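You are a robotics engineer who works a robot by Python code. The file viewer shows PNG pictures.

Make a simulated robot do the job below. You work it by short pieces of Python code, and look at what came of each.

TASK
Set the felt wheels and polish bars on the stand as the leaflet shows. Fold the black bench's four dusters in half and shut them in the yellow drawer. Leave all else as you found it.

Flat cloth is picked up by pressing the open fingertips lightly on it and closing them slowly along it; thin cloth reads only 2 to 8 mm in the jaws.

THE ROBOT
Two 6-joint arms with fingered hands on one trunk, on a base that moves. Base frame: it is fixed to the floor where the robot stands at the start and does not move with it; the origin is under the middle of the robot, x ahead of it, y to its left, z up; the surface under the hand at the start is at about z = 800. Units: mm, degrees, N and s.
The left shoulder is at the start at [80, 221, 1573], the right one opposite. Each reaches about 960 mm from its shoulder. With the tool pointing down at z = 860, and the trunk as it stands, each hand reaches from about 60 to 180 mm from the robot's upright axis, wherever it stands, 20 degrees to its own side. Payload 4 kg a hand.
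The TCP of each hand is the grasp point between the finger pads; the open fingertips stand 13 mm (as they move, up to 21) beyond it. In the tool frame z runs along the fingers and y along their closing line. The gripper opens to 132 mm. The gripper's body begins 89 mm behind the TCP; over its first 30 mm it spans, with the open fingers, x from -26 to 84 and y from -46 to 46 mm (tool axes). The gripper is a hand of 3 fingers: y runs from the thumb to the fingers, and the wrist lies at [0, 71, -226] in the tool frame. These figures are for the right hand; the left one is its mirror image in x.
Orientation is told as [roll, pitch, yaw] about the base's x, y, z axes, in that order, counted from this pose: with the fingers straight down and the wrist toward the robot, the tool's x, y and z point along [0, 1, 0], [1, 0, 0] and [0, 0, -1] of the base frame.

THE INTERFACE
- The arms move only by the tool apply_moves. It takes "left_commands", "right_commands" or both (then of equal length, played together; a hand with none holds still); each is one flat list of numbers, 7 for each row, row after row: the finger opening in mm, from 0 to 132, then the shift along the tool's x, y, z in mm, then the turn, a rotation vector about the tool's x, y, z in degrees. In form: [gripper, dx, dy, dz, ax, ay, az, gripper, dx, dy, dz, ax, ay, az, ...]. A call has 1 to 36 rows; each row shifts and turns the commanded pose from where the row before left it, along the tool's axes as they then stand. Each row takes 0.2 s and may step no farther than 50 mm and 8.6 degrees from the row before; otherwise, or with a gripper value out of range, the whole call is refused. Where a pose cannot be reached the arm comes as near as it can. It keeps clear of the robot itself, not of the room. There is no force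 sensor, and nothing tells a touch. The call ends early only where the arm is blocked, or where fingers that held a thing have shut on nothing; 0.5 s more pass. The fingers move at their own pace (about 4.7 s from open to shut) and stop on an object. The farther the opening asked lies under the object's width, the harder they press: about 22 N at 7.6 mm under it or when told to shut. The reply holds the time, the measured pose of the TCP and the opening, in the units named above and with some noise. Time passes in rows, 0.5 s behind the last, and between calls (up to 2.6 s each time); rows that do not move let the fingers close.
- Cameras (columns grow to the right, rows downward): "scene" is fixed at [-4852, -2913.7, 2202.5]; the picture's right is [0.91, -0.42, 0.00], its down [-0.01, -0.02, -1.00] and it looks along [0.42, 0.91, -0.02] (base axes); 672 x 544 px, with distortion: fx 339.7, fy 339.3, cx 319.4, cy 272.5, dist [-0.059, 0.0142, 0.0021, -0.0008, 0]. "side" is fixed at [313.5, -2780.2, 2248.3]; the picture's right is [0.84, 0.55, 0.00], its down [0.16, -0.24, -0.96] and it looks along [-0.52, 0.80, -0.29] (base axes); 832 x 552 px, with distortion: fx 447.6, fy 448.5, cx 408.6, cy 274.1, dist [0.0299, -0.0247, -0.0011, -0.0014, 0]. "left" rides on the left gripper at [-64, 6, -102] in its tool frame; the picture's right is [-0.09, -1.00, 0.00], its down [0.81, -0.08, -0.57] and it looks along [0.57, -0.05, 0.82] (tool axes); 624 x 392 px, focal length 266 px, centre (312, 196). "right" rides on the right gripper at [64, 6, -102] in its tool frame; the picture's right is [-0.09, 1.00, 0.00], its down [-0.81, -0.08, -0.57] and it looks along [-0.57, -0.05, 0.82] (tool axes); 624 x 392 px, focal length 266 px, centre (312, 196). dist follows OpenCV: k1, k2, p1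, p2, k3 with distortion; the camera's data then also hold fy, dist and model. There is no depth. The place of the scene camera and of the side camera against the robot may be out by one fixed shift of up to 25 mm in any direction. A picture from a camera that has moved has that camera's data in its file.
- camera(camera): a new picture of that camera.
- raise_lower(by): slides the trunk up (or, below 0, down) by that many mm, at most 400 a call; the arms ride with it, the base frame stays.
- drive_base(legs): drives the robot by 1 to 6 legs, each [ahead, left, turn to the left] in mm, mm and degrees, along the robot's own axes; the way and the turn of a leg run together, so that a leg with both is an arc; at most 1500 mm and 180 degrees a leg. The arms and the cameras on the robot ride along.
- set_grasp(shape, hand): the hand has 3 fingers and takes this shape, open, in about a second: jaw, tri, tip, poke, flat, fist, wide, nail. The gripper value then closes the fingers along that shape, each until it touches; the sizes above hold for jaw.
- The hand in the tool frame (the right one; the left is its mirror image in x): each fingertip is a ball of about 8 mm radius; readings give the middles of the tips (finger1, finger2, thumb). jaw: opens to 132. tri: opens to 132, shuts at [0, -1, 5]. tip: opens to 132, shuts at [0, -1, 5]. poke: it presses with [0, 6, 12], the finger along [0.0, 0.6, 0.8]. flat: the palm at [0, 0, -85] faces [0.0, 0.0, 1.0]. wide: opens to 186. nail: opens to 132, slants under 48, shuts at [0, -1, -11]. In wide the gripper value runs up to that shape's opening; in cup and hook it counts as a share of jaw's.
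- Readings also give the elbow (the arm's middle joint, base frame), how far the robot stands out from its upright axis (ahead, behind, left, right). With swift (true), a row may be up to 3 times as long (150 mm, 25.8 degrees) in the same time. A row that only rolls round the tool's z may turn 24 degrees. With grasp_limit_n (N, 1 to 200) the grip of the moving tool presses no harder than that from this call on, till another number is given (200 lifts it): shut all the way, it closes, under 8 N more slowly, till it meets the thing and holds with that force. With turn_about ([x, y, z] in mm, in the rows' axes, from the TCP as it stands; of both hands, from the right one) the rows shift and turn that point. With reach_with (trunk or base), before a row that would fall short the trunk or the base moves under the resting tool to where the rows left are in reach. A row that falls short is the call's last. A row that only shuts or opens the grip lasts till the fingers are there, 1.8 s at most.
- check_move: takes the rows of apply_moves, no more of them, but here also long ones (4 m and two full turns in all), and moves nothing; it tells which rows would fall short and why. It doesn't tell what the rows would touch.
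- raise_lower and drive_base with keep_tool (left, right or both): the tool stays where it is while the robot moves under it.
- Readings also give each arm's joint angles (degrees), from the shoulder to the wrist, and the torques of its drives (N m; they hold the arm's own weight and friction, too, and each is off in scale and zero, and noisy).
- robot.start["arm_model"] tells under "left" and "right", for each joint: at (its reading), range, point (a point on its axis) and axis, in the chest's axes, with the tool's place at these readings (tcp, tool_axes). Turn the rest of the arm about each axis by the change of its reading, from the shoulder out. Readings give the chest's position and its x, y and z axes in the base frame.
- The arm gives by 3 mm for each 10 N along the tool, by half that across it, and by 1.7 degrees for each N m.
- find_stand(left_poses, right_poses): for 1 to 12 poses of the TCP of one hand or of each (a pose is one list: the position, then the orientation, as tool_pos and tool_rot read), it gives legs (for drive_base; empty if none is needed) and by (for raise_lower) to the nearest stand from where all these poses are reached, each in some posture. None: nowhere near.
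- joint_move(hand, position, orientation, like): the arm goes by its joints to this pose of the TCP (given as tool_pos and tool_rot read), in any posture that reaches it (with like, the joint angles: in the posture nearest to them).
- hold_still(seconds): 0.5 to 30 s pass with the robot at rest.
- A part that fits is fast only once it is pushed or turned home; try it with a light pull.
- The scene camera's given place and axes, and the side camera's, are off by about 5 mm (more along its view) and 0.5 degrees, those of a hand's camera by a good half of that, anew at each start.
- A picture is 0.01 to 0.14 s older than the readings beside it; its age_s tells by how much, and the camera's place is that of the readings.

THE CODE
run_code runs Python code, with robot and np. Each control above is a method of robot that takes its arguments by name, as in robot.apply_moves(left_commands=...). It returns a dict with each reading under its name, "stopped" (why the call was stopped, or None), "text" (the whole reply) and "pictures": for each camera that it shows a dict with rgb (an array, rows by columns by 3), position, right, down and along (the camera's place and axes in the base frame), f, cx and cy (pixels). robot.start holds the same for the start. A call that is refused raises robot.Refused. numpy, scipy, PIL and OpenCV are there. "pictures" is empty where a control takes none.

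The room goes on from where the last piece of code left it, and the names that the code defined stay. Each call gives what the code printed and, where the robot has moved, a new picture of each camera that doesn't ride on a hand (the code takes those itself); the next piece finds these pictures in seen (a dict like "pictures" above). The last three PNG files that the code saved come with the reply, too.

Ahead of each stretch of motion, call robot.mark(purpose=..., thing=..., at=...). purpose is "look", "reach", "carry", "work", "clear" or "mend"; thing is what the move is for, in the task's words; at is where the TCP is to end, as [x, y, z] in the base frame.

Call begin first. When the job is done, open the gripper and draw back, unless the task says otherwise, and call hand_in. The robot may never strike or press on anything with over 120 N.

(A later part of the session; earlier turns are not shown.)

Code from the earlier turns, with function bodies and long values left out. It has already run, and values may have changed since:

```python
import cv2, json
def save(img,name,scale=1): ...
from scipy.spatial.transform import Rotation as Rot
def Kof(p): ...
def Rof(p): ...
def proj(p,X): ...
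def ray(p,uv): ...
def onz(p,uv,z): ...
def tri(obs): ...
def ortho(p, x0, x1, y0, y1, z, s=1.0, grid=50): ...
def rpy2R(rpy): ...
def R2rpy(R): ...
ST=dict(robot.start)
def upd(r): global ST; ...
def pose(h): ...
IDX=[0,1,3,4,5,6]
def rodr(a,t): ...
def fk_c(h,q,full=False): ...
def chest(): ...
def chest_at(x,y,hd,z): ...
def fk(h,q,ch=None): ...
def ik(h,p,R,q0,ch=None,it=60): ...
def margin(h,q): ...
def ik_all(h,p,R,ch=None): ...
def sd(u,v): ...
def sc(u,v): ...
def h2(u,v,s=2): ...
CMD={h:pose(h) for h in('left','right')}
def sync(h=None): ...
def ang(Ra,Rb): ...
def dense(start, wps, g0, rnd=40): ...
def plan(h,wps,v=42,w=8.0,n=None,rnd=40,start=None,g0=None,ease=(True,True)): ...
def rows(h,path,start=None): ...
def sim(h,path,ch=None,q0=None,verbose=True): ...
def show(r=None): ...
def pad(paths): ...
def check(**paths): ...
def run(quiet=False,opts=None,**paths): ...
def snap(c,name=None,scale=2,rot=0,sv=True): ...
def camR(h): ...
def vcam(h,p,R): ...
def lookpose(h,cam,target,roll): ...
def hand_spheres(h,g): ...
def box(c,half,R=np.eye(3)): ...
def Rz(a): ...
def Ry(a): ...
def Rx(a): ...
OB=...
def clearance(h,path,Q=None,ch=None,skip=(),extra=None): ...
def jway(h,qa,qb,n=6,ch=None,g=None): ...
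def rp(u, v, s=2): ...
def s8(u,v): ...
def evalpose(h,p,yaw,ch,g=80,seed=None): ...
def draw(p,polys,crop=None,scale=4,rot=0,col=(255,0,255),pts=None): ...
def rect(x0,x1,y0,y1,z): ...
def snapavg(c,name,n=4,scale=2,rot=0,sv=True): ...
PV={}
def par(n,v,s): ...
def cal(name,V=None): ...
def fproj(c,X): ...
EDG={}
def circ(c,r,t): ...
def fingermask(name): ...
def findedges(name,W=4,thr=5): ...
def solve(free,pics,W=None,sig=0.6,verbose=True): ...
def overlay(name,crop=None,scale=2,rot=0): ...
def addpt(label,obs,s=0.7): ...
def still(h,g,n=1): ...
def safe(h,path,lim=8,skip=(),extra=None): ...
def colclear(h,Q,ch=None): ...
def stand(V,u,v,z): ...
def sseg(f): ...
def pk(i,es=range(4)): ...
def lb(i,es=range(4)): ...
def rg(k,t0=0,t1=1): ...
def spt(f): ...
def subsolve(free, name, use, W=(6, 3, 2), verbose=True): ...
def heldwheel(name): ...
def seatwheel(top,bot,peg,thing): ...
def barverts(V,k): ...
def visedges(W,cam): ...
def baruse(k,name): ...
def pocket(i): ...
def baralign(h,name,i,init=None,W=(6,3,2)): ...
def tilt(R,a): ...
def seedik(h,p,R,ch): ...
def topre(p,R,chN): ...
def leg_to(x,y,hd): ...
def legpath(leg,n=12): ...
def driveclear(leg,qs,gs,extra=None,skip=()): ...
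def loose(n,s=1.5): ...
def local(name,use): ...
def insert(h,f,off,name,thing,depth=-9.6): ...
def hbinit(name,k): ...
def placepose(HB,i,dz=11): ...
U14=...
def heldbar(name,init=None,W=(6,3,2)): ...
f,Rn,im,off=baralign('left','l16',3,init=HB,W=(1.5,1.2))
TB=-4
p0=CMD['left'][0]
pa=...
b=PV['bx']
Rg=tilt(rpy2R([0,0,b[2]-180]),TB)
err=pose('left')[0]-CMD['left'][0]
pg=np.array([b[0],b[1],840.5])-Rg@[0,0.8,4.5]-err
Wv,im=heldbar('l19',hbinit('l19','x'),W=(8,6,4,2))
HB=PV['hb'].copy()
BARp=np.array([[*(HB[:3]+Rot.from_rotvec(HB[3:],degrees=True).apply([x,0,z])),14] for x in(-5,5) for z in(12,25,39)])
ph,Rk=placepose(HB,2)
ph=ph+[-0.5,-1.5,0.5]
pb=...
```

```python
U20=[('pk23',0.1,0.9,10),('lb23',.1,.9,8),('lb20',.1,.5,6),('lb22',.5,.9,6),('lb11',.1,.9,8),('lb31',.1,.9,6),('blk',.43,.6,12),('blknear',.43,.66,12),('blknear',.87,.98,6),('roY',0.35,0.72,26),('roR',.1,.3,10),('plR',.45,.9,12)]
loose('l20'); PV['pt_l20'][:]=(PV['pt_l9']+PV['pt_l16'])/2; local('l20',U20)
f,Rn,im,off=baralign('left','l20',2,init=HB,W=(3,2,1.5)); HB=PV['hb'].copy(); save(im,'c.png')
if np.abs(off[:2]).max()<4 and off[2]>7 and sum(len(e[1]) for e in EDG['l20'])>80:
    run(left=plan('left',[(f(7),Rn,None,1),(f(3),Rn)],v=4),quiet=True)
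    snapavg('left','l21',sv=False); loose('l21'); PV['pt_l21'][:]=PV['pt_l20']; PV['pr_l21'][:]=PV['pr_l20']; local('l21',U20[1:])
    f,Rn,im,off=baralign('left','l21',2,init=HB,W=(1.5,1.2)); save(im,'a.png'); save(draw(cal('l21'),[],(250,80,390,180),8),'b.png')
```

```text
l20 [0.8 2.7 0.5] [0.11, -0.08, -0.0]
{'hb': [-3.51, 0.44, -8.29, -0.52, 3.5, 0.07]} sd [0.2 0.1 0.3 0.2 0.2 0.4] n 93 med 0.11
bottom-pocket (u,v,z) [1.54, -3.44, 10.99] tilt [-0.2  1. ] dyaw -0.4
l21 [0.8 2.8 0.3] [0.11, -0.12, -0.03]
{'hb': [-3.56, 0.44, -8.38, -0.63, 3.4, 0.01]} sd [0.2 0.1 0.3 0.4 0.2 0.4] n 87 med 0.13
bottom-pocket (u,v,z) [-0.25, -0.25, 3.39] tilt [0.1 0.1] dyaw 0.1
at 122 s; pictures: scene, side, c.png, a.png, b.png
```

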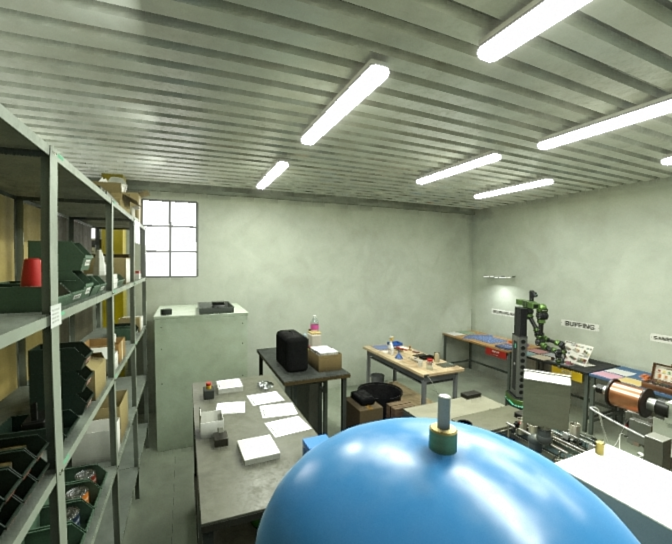

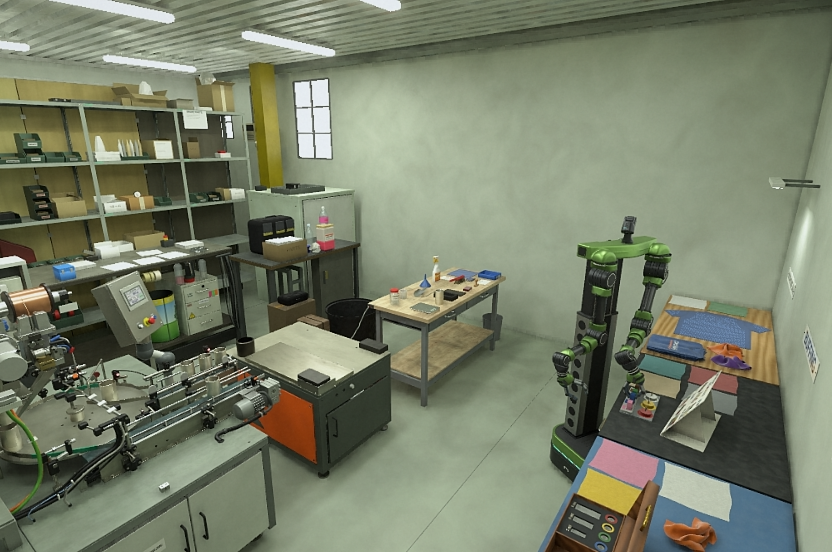

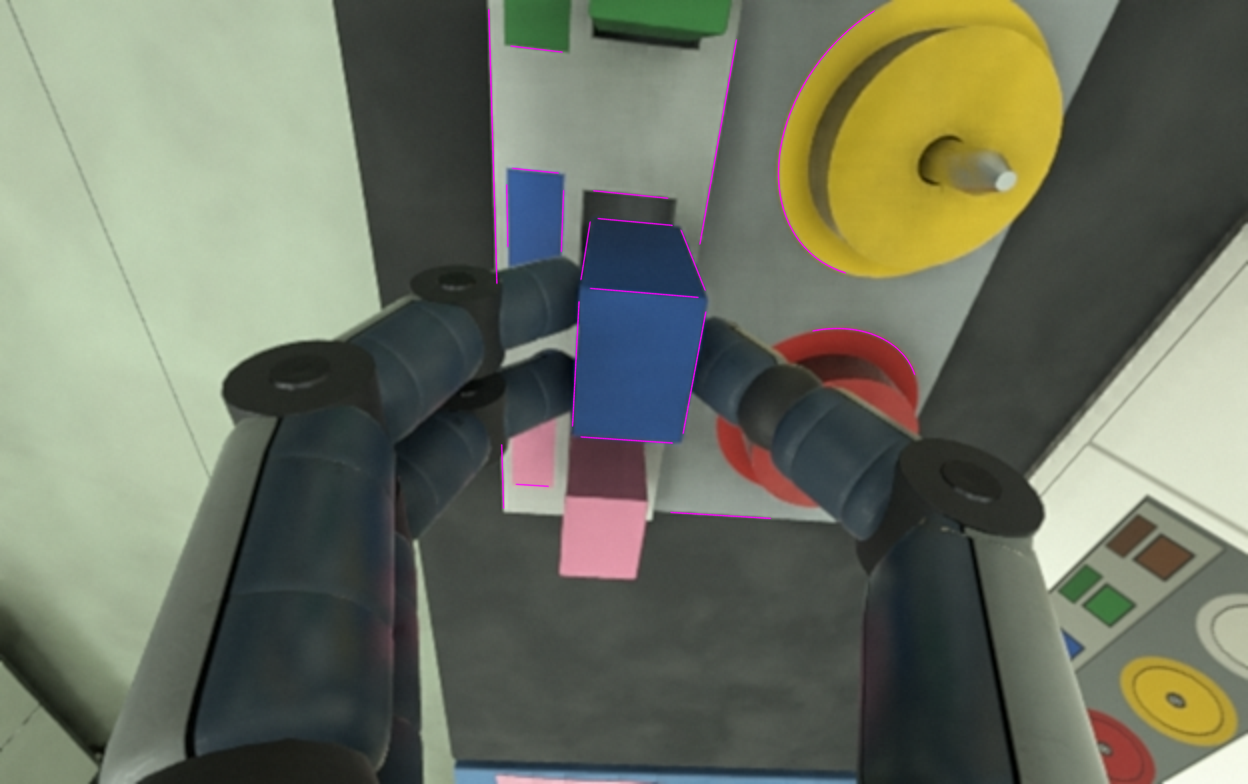

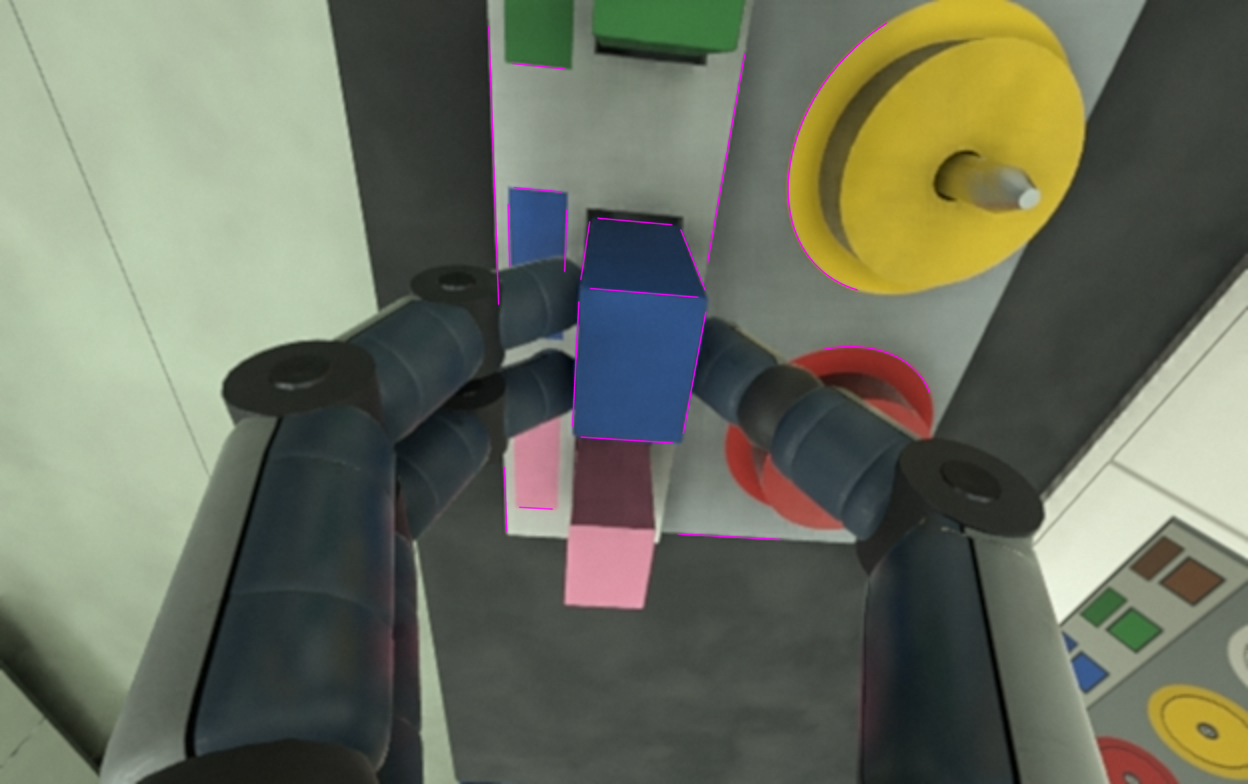

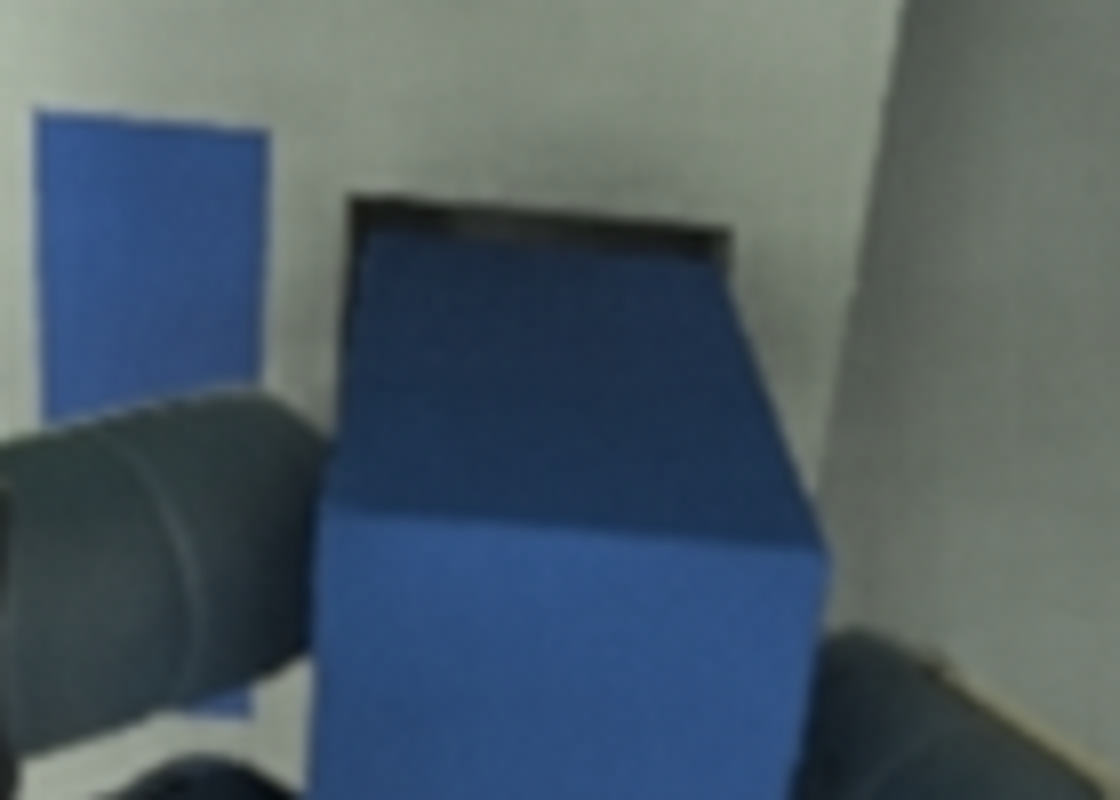

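```python
ok=insert('left',f,off,'l22','blue polish bar',depth=-8.6)
OB['blS']=box(pocket(2)+[0,0,17],(12,17,26.5),Rz(-3.3))
a,b_=cal('r23'),cal('r24')
for n,u,v in [('label TL',(548,41),(688,31)),('label BL',(523,42),(652,34)),('label TR',(551,259),(666,292)),('label BR',(528,257),(636,287)),('post L',(492,36),(609,27)),('post R',(501,256),(600,285)),
              ('bar L',(441,30),(556,20)),('bar R',(457,255),(553,285)),('bench corner top',(594,535),(701,607)),('bench corner bot',(571,520),(671,592)),('leg foot',(257,279),(279,294)),('leg foot2',(276,277),(303,289))]:
    print(n,*tri([(a,h2(*u)),(b_,h2(*v))]))
```

```text
{'hb': [-3.37, 0.43, -7.89, -0.29, 3.57, -0.12]} sd [0.2 0.1 0.3 0.3 0.2 0.4] n 88 med 0.15
dz -7.2000000000000455 moved [0.2 0.  0.5 0.3 0.2 0.1]
left [149.8, -210.7, 855.6] [-4.7, 0.2, 176.6] open 39.3 cmd err [ 0.3 -0.8 -0.3] 0.1 q [-62.2  27.8  54.1 -40.  -88.9 -85.9]
right [-103.3, -329.9, 849.8] [0.2, -49.8, 9.4] open 59.9 cmd err [-0.3 -0.6 -0.5] 0.1 q [  77.6   -8.9   96.3    8.4  -92.4 -120.8]
t 125.8 base [-54.7, 173.7, -33.6] chest [-57.0, 174.0, 1480.1] stopped None
label TL [  73.5 -242.2  740. ] [array([-0. , -0.3]), array([-0. ,  0.3])]
label BL [  72.3 -242.   718.6] [array([0., 0.]), array([-0., -0.])]
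label TR [  67.9 -372.4  739.3] [array([-0. ,  0.1]), array([ 0. , -0.1])]
label BR [  64.5 -373.4  718.8] [array([ 0.1, -0.2]), array([-0.1,  0.3])]
post L [  70.7 -237.4  690.5] [array([0., 0.]), array([-0., -0.])]
post R [  60.5 -376.5  692.3] [array([ 0. , -0.1]), array([-0. ,  0.1])]
bar L [  36.7 -237.3  685.5] [array([0. , 0.2]), array([-0. , -0.3])]
bar R [  30.6 -372.5  680.6] [array([ 0. , -0.2]), array([-0.1,  0.2])]
bench corner top [  45.1 -577.1  799.2] [array([-0.,  0.]), array([ 0., -0.])]
bench corner bot [  38.9 -570.9  778.8] [array([-0.5,  0.7]), array([ 0.5, -0.9])]
leg foot [  85.5 -538.7  -14.8] [array([-0.4,  0.4]), array([ 0.5, -0.5])]
leg foot2 [  98.9 -523.7   45.9] [array([ 0.2, -0.4]), array([-0.2,  0.4])]
at 126 s; pictures: scene, side, a.png, l22b.png
```

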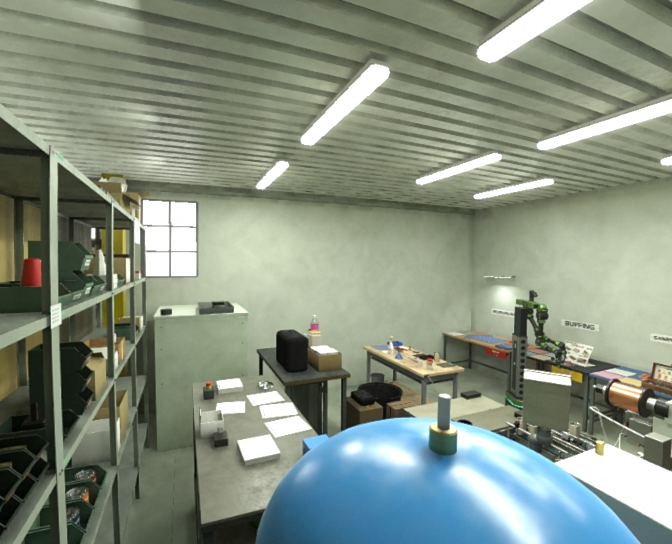

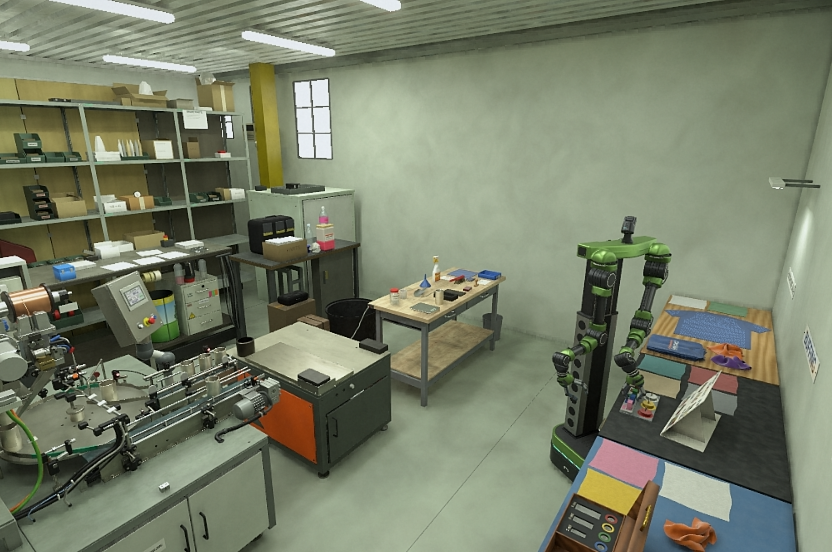

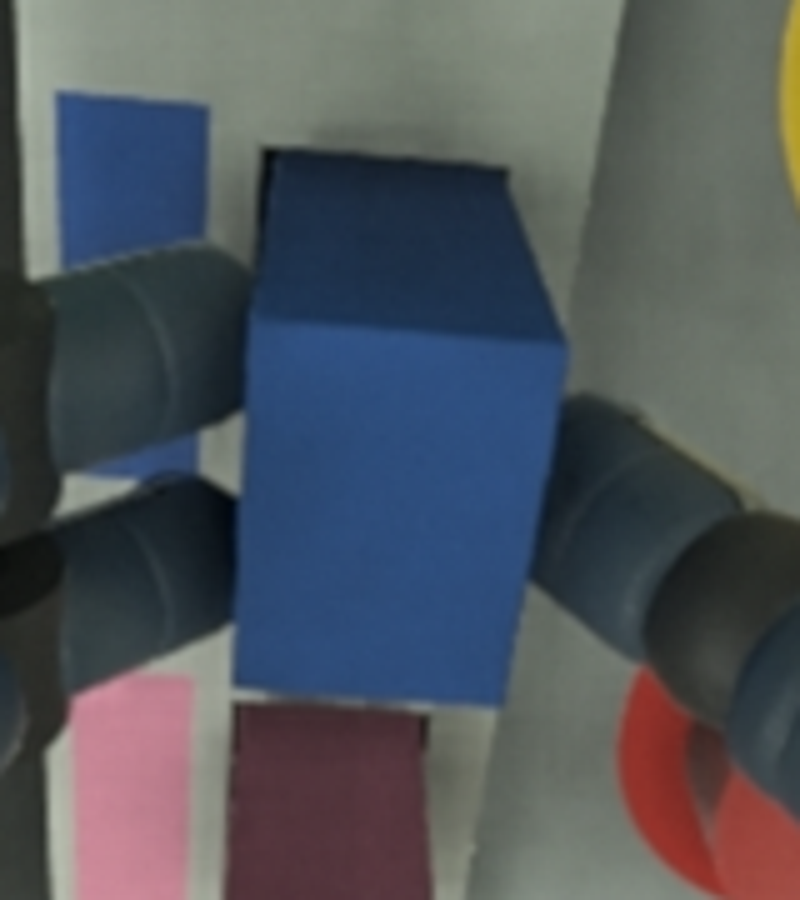

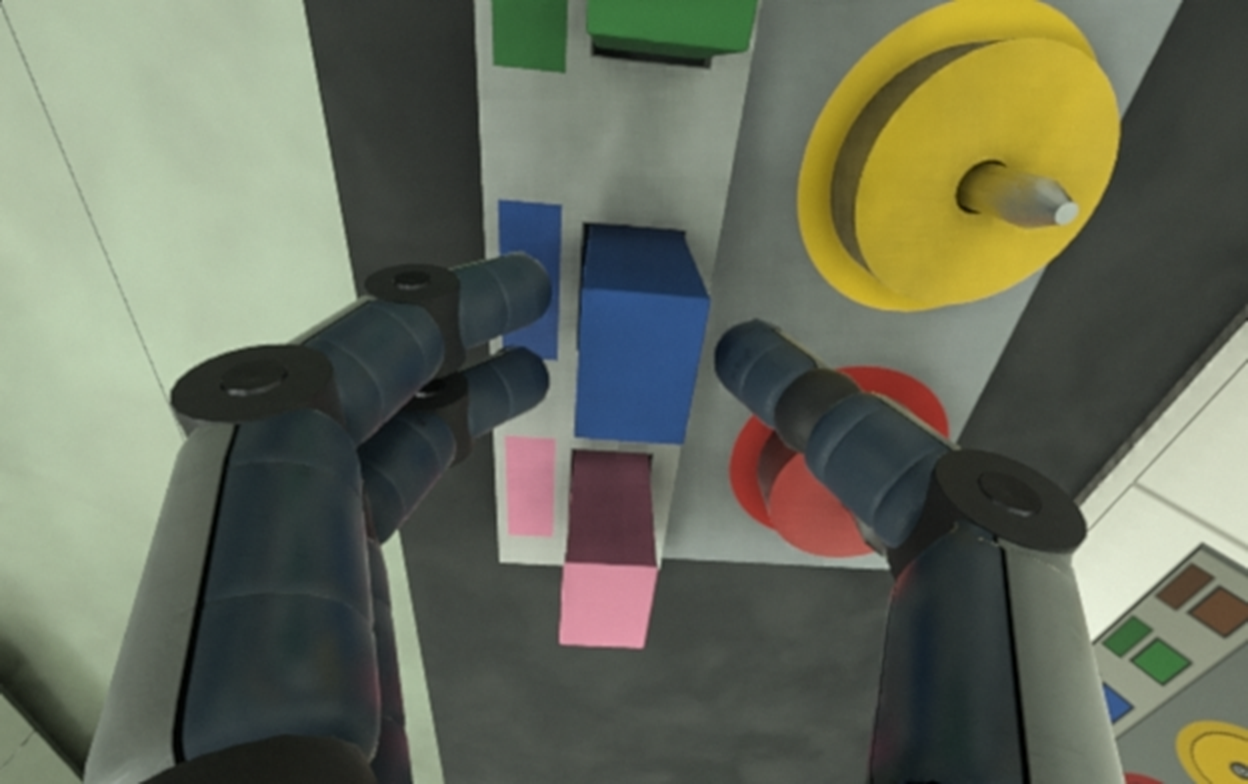

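```python
def rectify(p,O,ex,ey,w,h,s=2,grid=50,lab=(0,0),sg=(1,1)):
    U,Vv=np.meshgrid(np.arange(0,w,1/s),np.arange(0,h,1/s)); X=np.array(O)+U[...,None]*np.array(ex)+Vv[...,None]*np.array(ey)
    uv=proj(p,X).astype(np.float32); im=np.ascontiguousarray(cv2.remap(p['rgb'],uv[...,0],uv[...,1],cv2.INTER_CUBIC)); ov=im.copy()
    for u in range(0,w,grid): cv2.line(ov,(int(u*s),0),(int(u*s),im.shape[0]),(0,255,255),1)
    for v in range(0,h,grid): cv2.line(ov,(0,int(v*s)),(im.shape[1],int(v*s)),(0,255,255),1)
    im=cv2.addWeighted(im,.75,ov,.25,0)
    for u in range(0,w,grid): cv2.putText(im,str(lab[0]+sg[0]*u),(int(u*s)+2,12),0,.4,(255,0,255),1)
    for v in range(0,h,grid): cv2.putText(im,str(lab[1]+sg[1]*v),(2,int(v*s)+12),0,.4,(255,0,255),1)
    return im
print('edge',[onz(cal('r0'),h2(*uv),800.5) for uv in[(0,158),(222,480)]],[onz(cal('r11'),h2(*uv),800.5) for uv in[(5,541),(1243,539)]],[onz(cal('l14'),h2(*uv),800.5) for uv in[(313,3),(497,507)]])
BY=-3.3; ex=Rz(BY)@[0,-1,0]; en=Rz(BY)@[1,0,0]; D0=np.array([69.5,-307.5,0])
save(np.vstack([rectify(cal(n),D0-ex*300+[0,0,820],ex,[0,0,-1],650,250,2,25,(-300,820),(1,-1)) for n in('r23','r24')]),'a.png')
def mosaic(names,x0,x1,y0,y1,z,s=1.5,grid=50):
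    acc=0;wt=0
    for n in names:
        c=cal(n); m=dict(c); w_=(1-cv2.dilate(fingermask(n),np.ones((9,9),np.uint8))).astype(np.uint8)*255; w_[:2]=0;w_[-2:]=0;w_[:,:2]=0;w_[:,-2:]=0
        m['rgb']=np.dstack([w_]*3); W_=(ortho(m,x0,x1,y0,y1,z,s,0)>250).astype(float); acc=acc+ortho(c,x0,x1,y0,y1,z,s,0)*W_; wt=wt+W_
    im=(acc/np.maximum(wt,1e-6)).astype(np.uint8)
    for x in np.arange(np.ceil(x0/grid)*grid,x1,grid):
        r=int((x1-x)*s); im[r:r+1]=im[r:r+1]*0.7+[0,75,75]; cv2.putText(im,str(int(x)),(2,r-2),0,.4,(255,255,0),1)
    for y in np.arange(np.ceil(y0/grid)*grid,y1,grid):
        c_=int((y1-y)*s); im[:,c_:c_+1]=im[:,c_:c_+1]*0.7+[0,75,75]; cv2.putText(im,str(int(y)),(c_+2,12),0,.4,(255,255,0),1)
    return im
save(mosaic(['l0','l1','l3','l4','l11','r16'],50,750,-50,600,802),'b.png')
```

```text
edge [array([  69.3, -200.7,  800.5]), array([  65.7, -318.5,  800.5])] [array([ 91.4, 157. , 800.5]), array([  53.3, -492.2,  800.5])] [array([  66.4, -242.6,  800.5]), array([  49.5, -579.5,  800.5])]
at 126 s; pictures: a.png, b.png
```

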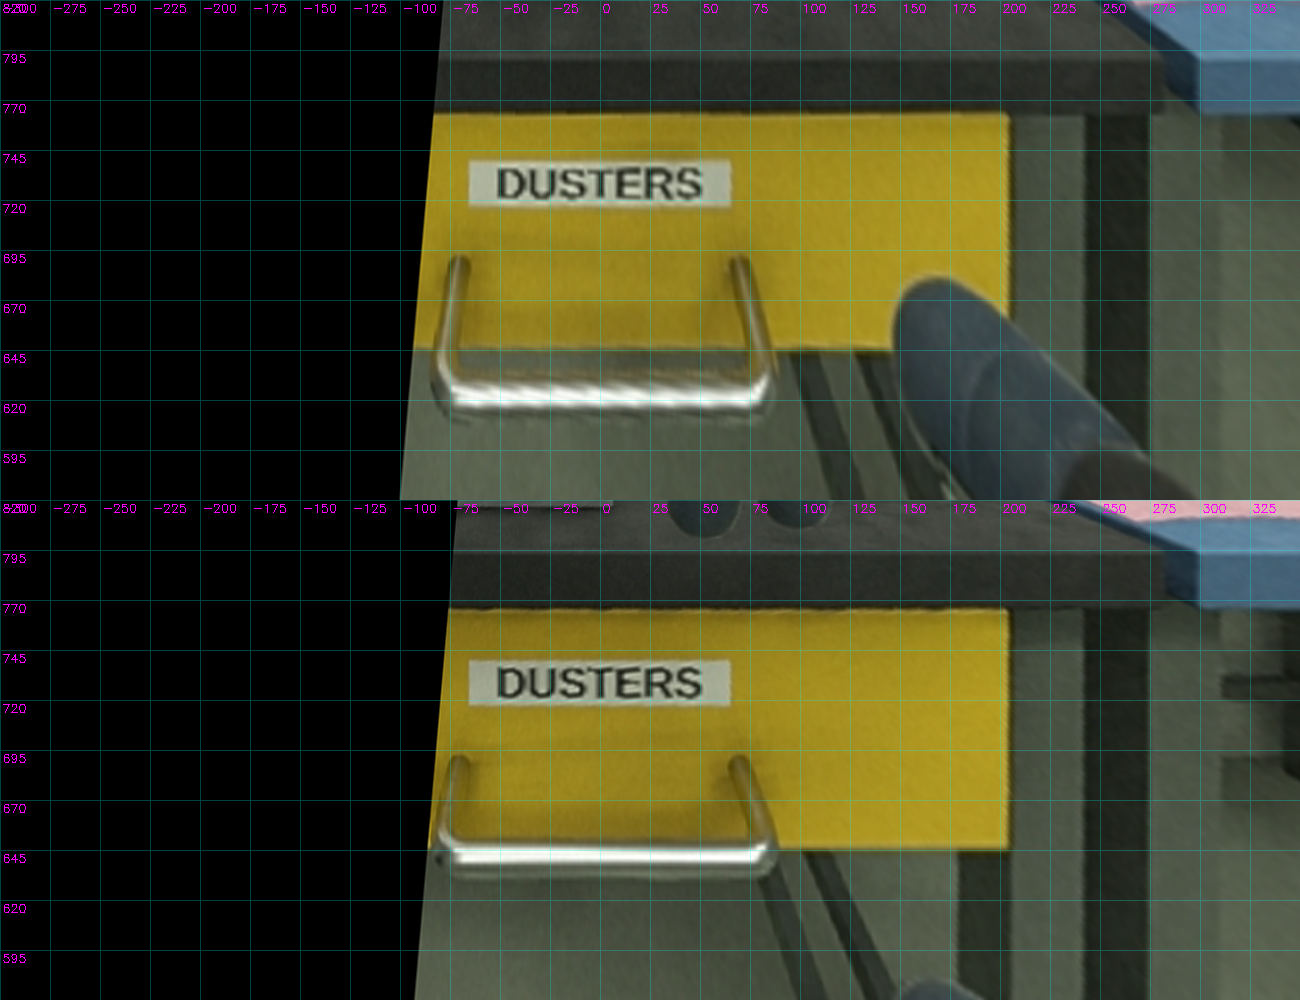

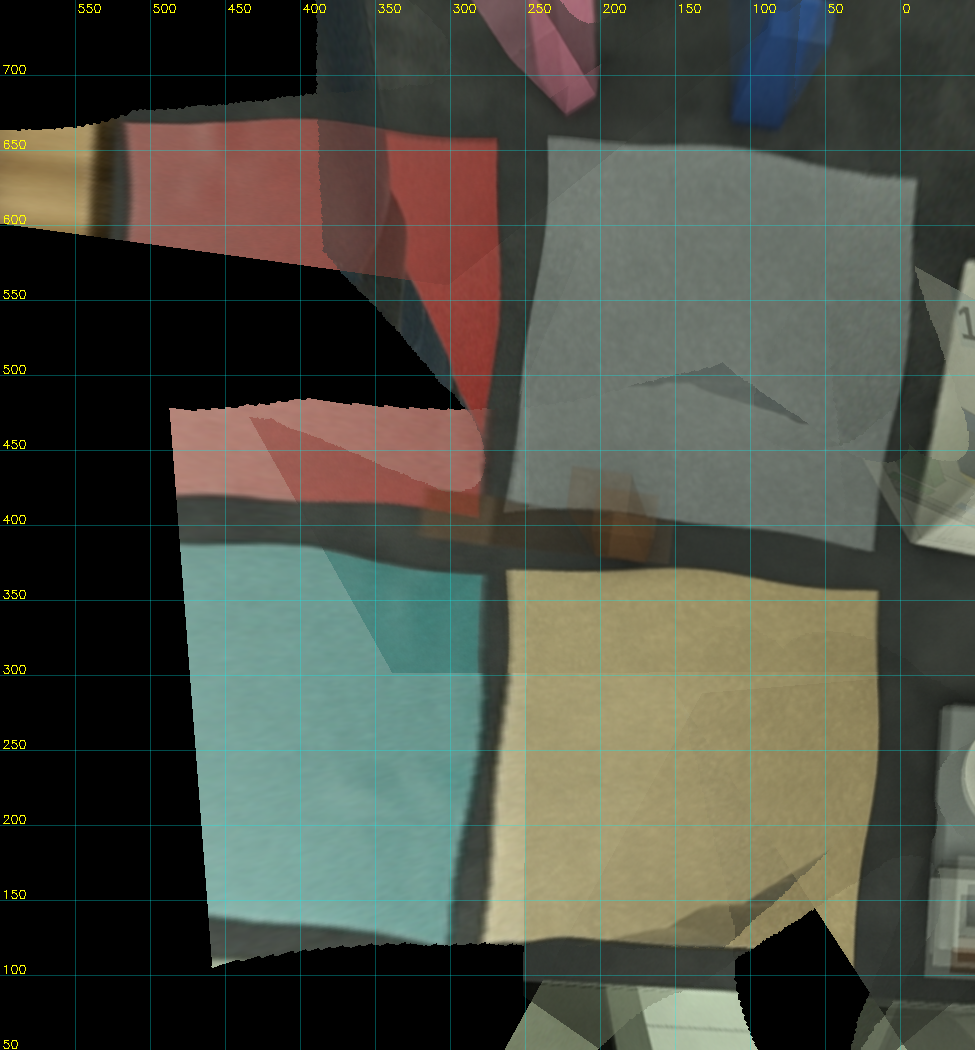

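```python
H=D0-42*en+[0,0,688]
OB['table']=box(np.array([64.5,-307.5,786.5])+en*392+ex*-250,(392,1800,14),Rz(BY))
OB['dfront']=box(D0+en*8+[0,0,707],(8,204,61),Rz(BY))
for pit in(-25,-35,-45):
    Rh=Rz(BY)@rpy2R([0,pit,0]); q=np.array(ST['right_joint angles']); o=[]
    for s in(0,100,200,260,320,380):
        p=H-s*en+Rh@[0,0,2]; q,e=ik('right',p,Rh,q); o.append('%d:e%d %s c%d'%(s,e,np.round(q[IDX]).astype(int).tolist(),colclear('right',[q])[0]))
    print(pit,*o,sep='\n   ')
    print(clearance('right',[(H+Rh@[0,0,2],Rh,36)]))
```

```text
-25
   0:e0 [33, -8, 73, -14, -72, -58] c152
   100:e0 [54, -13, 76, -16, -66, -77] c126
   200:e0 [77, -11, 75, -17, -61, -99] c142
   260:e0 [89, -8, 72, -16, -58, -111] c161
   320:e0 [98, -3, 67, -14, -56, -121] c175
   380:e0 [106, 4, 59, -13, -53, -129] c185
{'dfront': (7, 0, 0), 'table': (22, 0, 4)}
-35
   0:e0 [41, -10, 72, -5, -64, -68] c142
   100:e0 [63, -12, 74, -6, -62, -91] c133
   200:e0 [85, -8, 71, -5, -60, -113] c158
   260:e0 [95, -4, 66, -5, -60, -123] c173
   320:e0 [104, 3, 59, -4, -58, -132] c183
   380:e20 [107, 11, 49, -4, -56, -138] c196
{'dfront': (8, 0, 7), 'table': (32, 0, 3)}
-45
   0:e0 [49, -10, 69, 6, -58, -82] c144
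   100:e0 [72, -9, 69, 6, -60, -105] c149
   200:e0 [92, -4, 63, 5, -62, -124] c173
   260:e0 [101, 2, 57, 4, -62, -133] c183
   320:e4 [107, 10, 46, 4, -60, -140] c195
   380:e43 [107, 22, 28, 4, -54, -146] c218
{'dfront': (10, 0, 7), 'table': (41, 0, 3)}
at 126 s; pictures: none, as the robot has not moved
```

```python
Rh=Rz(BY)@rpy2R([0,-28,0]); ph=H+Rh@[0,0,2]
p0=CMD['left'][0]
pL=plan('left',[((p0[0],p0[1],905),None,None,22),((190,-60,925),[0,0,-183],42,80),((300,130,935),[0,0,-190],44)],v=44)
pr=plan('right',[((-55,-308,775),Rh,42,40),(ph-Rh@[0,0,42],Rh,38)],n=len(pL))
robot.mark(purpose='reach',thing='yellow drawer handle',at=ph.tolist())
if safe('left',pL,lim=5) and safe('right',pr,lim=10):
    run(left=pL,right=pr); snapavg('right','r25',sv=False); snapavg('left','l23')
    hb_=[H-ex*60,H+ex*60]
    save(draw(cal('r25'),[hb_,[D0-ex*65+[0,0,740],D0+ex*65+[0,0,740],D0+ex*65+[0,0,718],D0-ex*65+[0,0,718]]],None,2),'a.png')
```

```text
left rows 11 err 0.0 margin 15.0 jump 12.8 q [ -26.6  -28.1  129.2  -30.7  -75.2 -128.7]
{'blS': (8, 0, 14), 'gS': (36, 2, 0), 'pS': (37, 0, 0), 'block': (40, 0, 0), 'wYs': (43, 0, 14), 'brS': (43, 3, 7), 'stand': (50, 0, 0), 'wRs': (50, 0, 14), 'pegY': (53, 0, 14), 'pegW': (54, 4, 14)}
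right rows 11 err 0.0 margin 24.0 jump 7.9 q [ 38.9 -13.1  83.5 -11.7 -75.  -65.7]
{'dfront': (26, 10, 7), 'table': (32, 10, 9)}
left [300.2, 130.7, 935.3] [0.0, 0.0, 170.1] open 44.5 cmd err [0.2 0.7 0.3] 0.1 q [ -26.8  -28.2  129.4  -30.9  -75.4 -128.5]
right [8.8, -303.7, 722.7] [-0.1, -28.0, -3.2] open 39.6 cmd err [-0.   0.3 -0.6] 0.1 q [ 39.1 -13.1  83.4 -11.7 -74.8 -65.9]
t 128.7 base [-54.7, 173.7, -33.6] chest [-56.3, 176.2, 1480.1] stopped None
at 129 s; pictures: scene, side, l23.png, a.png
```

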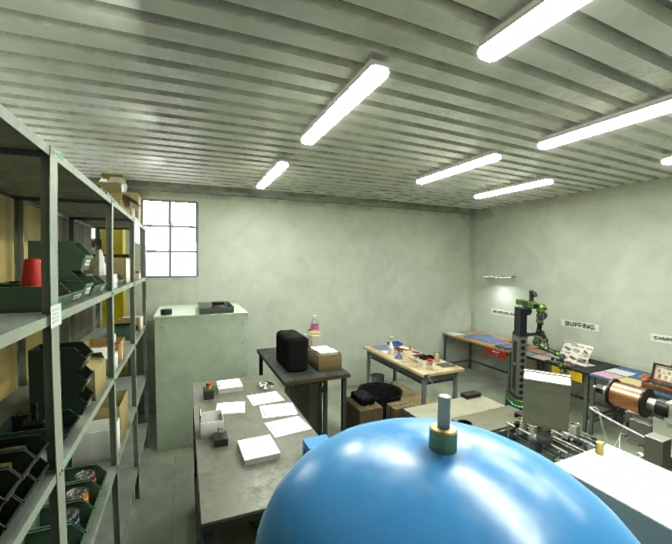

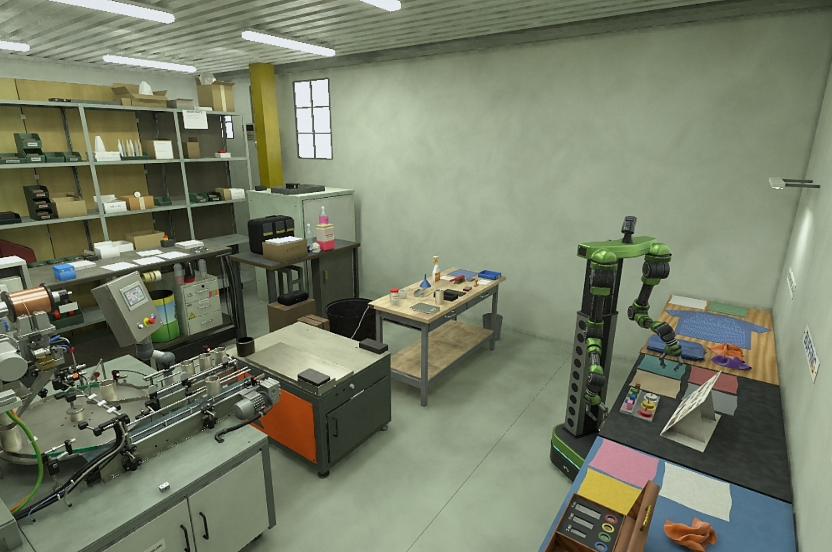

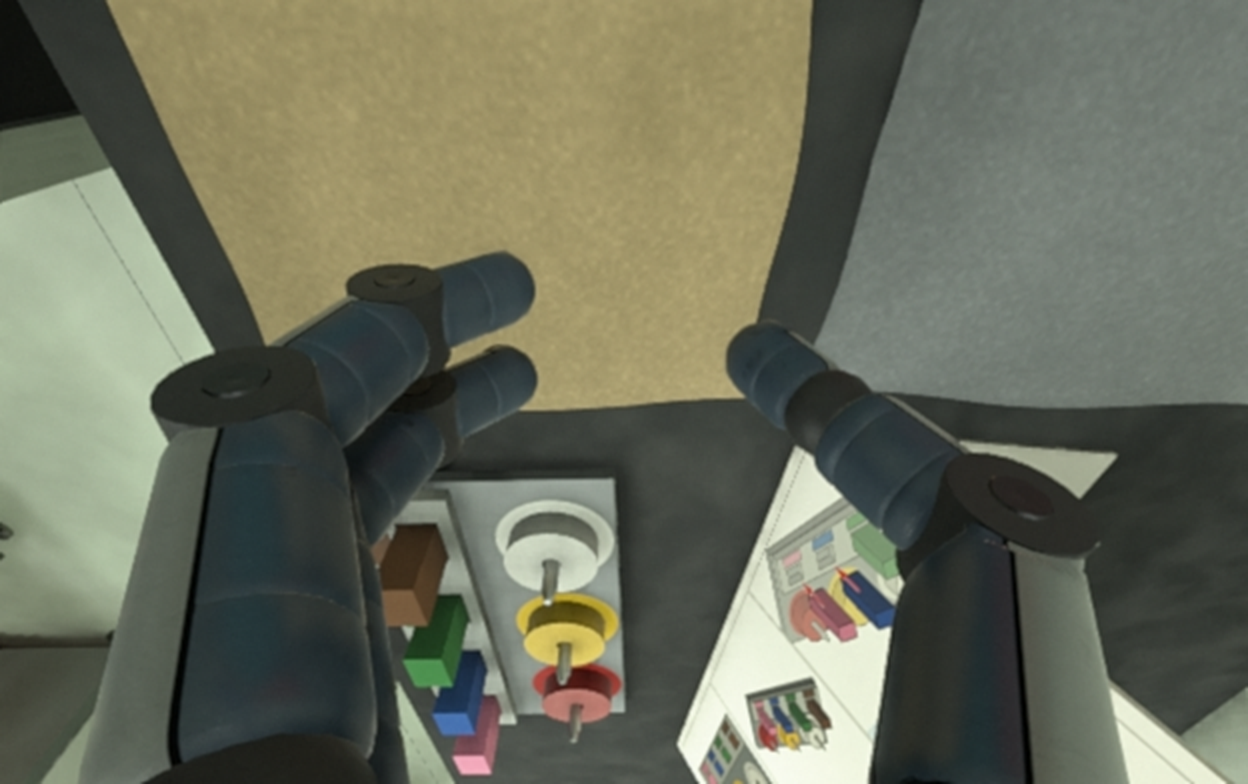

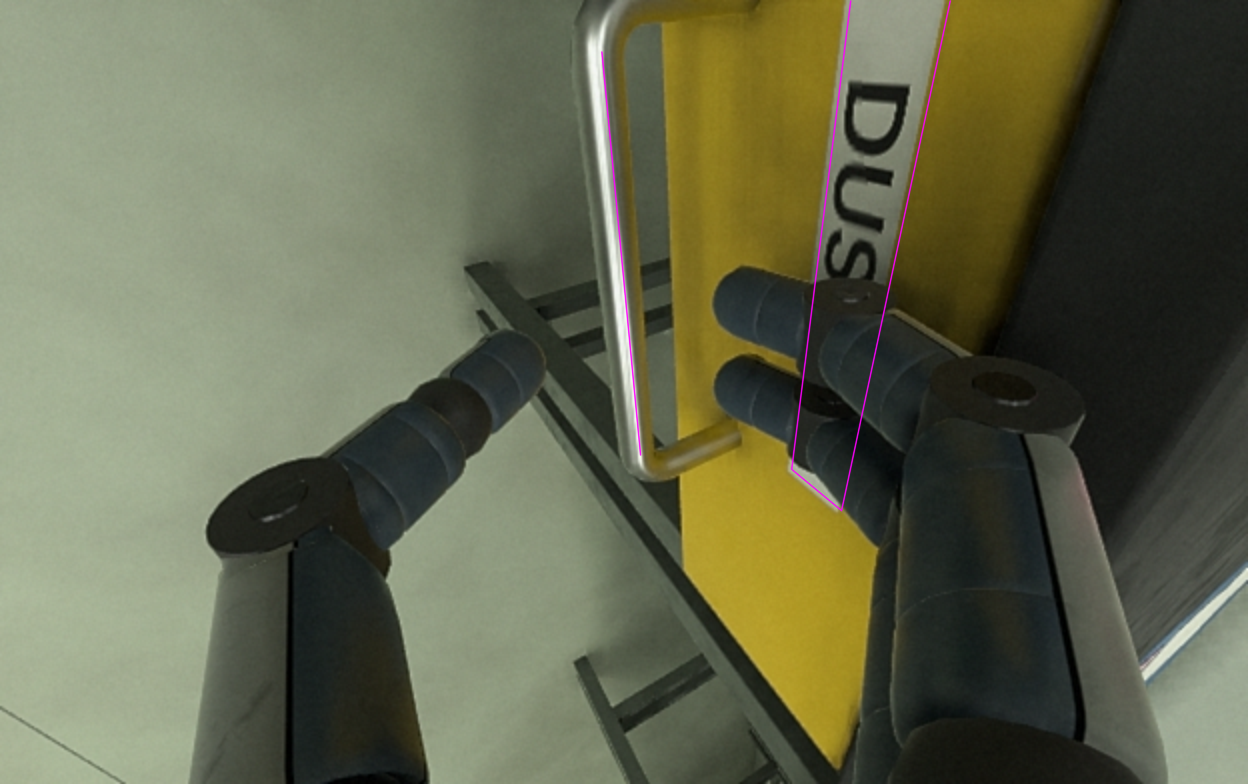

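```python
run(right=plan('right',[(ph,Rh,30)],v=18),quiet=True)
run(right=still('right',0),opts=dict(grasp_limit_n=30)); print(ST['right_fingertips'],ST['right_joint torques'])
robot.mark(purpose='work',thing='yellow drawer',at=(ph-en*300).tolist())
run(right=plan('right',[(ph-en*12,Rh)],v=6)); print(ST['right_fingertips'],ST['right_joint torques'])
snapavg('right','r26')
```

```text
left [300.4, 129.6, 935.1] [-0.1, -0.1, 170.1] open 44.5 cmd err [ 0.4 -0.4  0.1] 0.2 q [ -26.8  -28.2  129.4  -30.8  -75.5 -128.5]
right [28.6, -304.6, 682.2] [0.1, -27.9, -3.3] open 1.4 cmd err [ 0.1  0.5 -4. ] 0.1 q [ 35.1  -8.8  72.  -11.7 -68.7 -60.7]
t 131.7 base [-54.7, 173.7, -33.6] chest [-56.0, 174.6, 1479.8] stopped None
[[12.1, 6.0, 4.5], [-11.8, 4.9, 4.3], [-0.4, -7.8, 3.0]] [0.18, 7.69, 0.03, 8.65, 0.24, 0.03, 0.01]
left [300.6, 129.9, 935.3] [0.0, -0.1, 170.1] open 44.5 cmd err [ 0.6 -0.1  0.3] 0.1 q [ -26.9  -28.2  129.5  -30.9  -75.5 -128.4]
right [19.4, -304.2, 681.5] [0.0, -28.1, -3.2] open 1.2 cmd err [ 2.9  0.2 -4.7] 0.1 q [ 37.1  -9.3  72.2 -11.9 -67.9 -62.6]
t 132.7 base [-54.6, 173.8, -33.6] chest [-55.3, 174.9, 1480.1] stopped None
[[12.1, 6.0, 4.5], [-11.8, 4.9, 4.3], [-0.5, -6.7, 2.6]] [2.57, 7.6, 0.28, 9.22, -0.92, 0.05, 0.16]
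at 133 s; pictures: scene, side, r26.png
```

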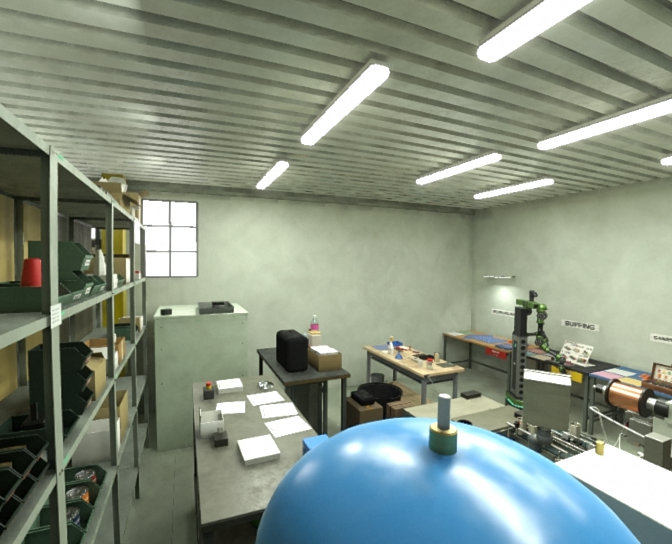

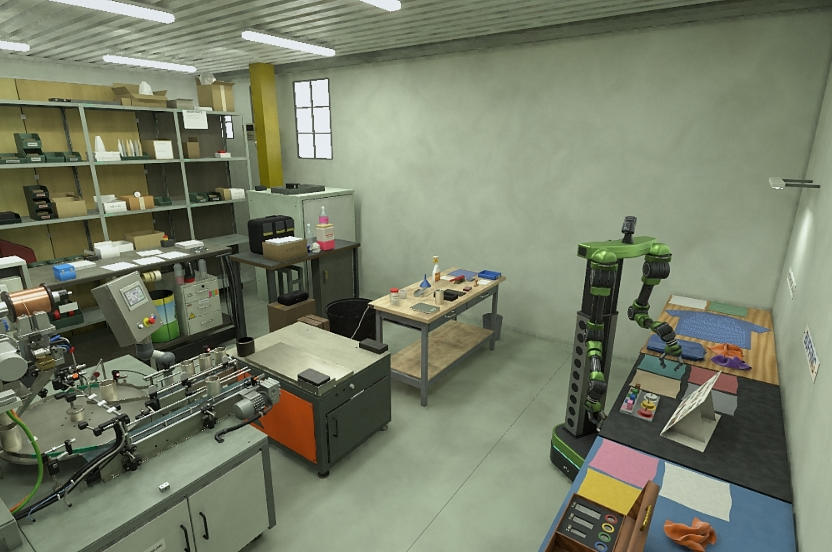

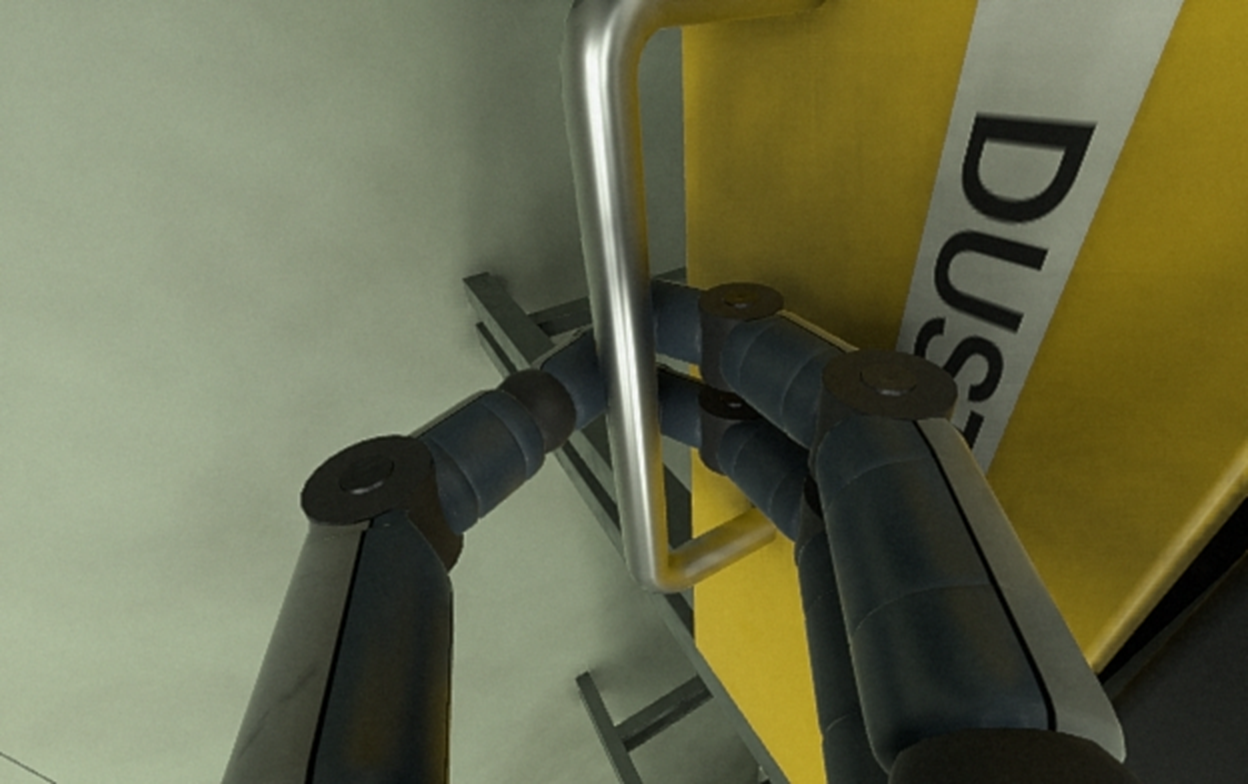

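```python
ph=ph+[0,0,-3]
pr=plan('right',[(ph-en*210,Rh)],v=24)
run(right=pr); print(ST['right_fingertips'],ST['right_joint torques'])
snapavg('right','r27'); snapavg('left','l24')
sS=snapavg('side','s3',sv=False); save(sS['rgb'][370:490,540:660],'a.png',8)
```

```text
left [300.1, 129.8, 935.1] [-0.1, -0.1, 170.1] open 44.5 cmd err [ 0.1 -0.2  0.1] 0.2 q [ -26.8  -28.2  129.4  -30.8  -75.4 -128.5]
right [-180.5, -292.9, 679.4] [-0.1, -28.1, -3.2] open 0.0 cmd err [ 0.6  0.1 -3.8] 0.1 q [  81.6   -9.3   71.8  -12.9  -58.5 -105.6]
t 135.4 base [-54.7, 173.7, -33.6] chest [-56.6, 175.0, 1480.1] stopped None
[[11.7, 3.0, 2.9], [-12.5, 3.2, 3.4], [-0.4, -5.9, 1.8]] [1.69, 8.27, 0.16, 8.87, -0.32, -0.1, -0.1]
at 135 s; pictures: scene, side, r27.png, l24.png, a.png
```

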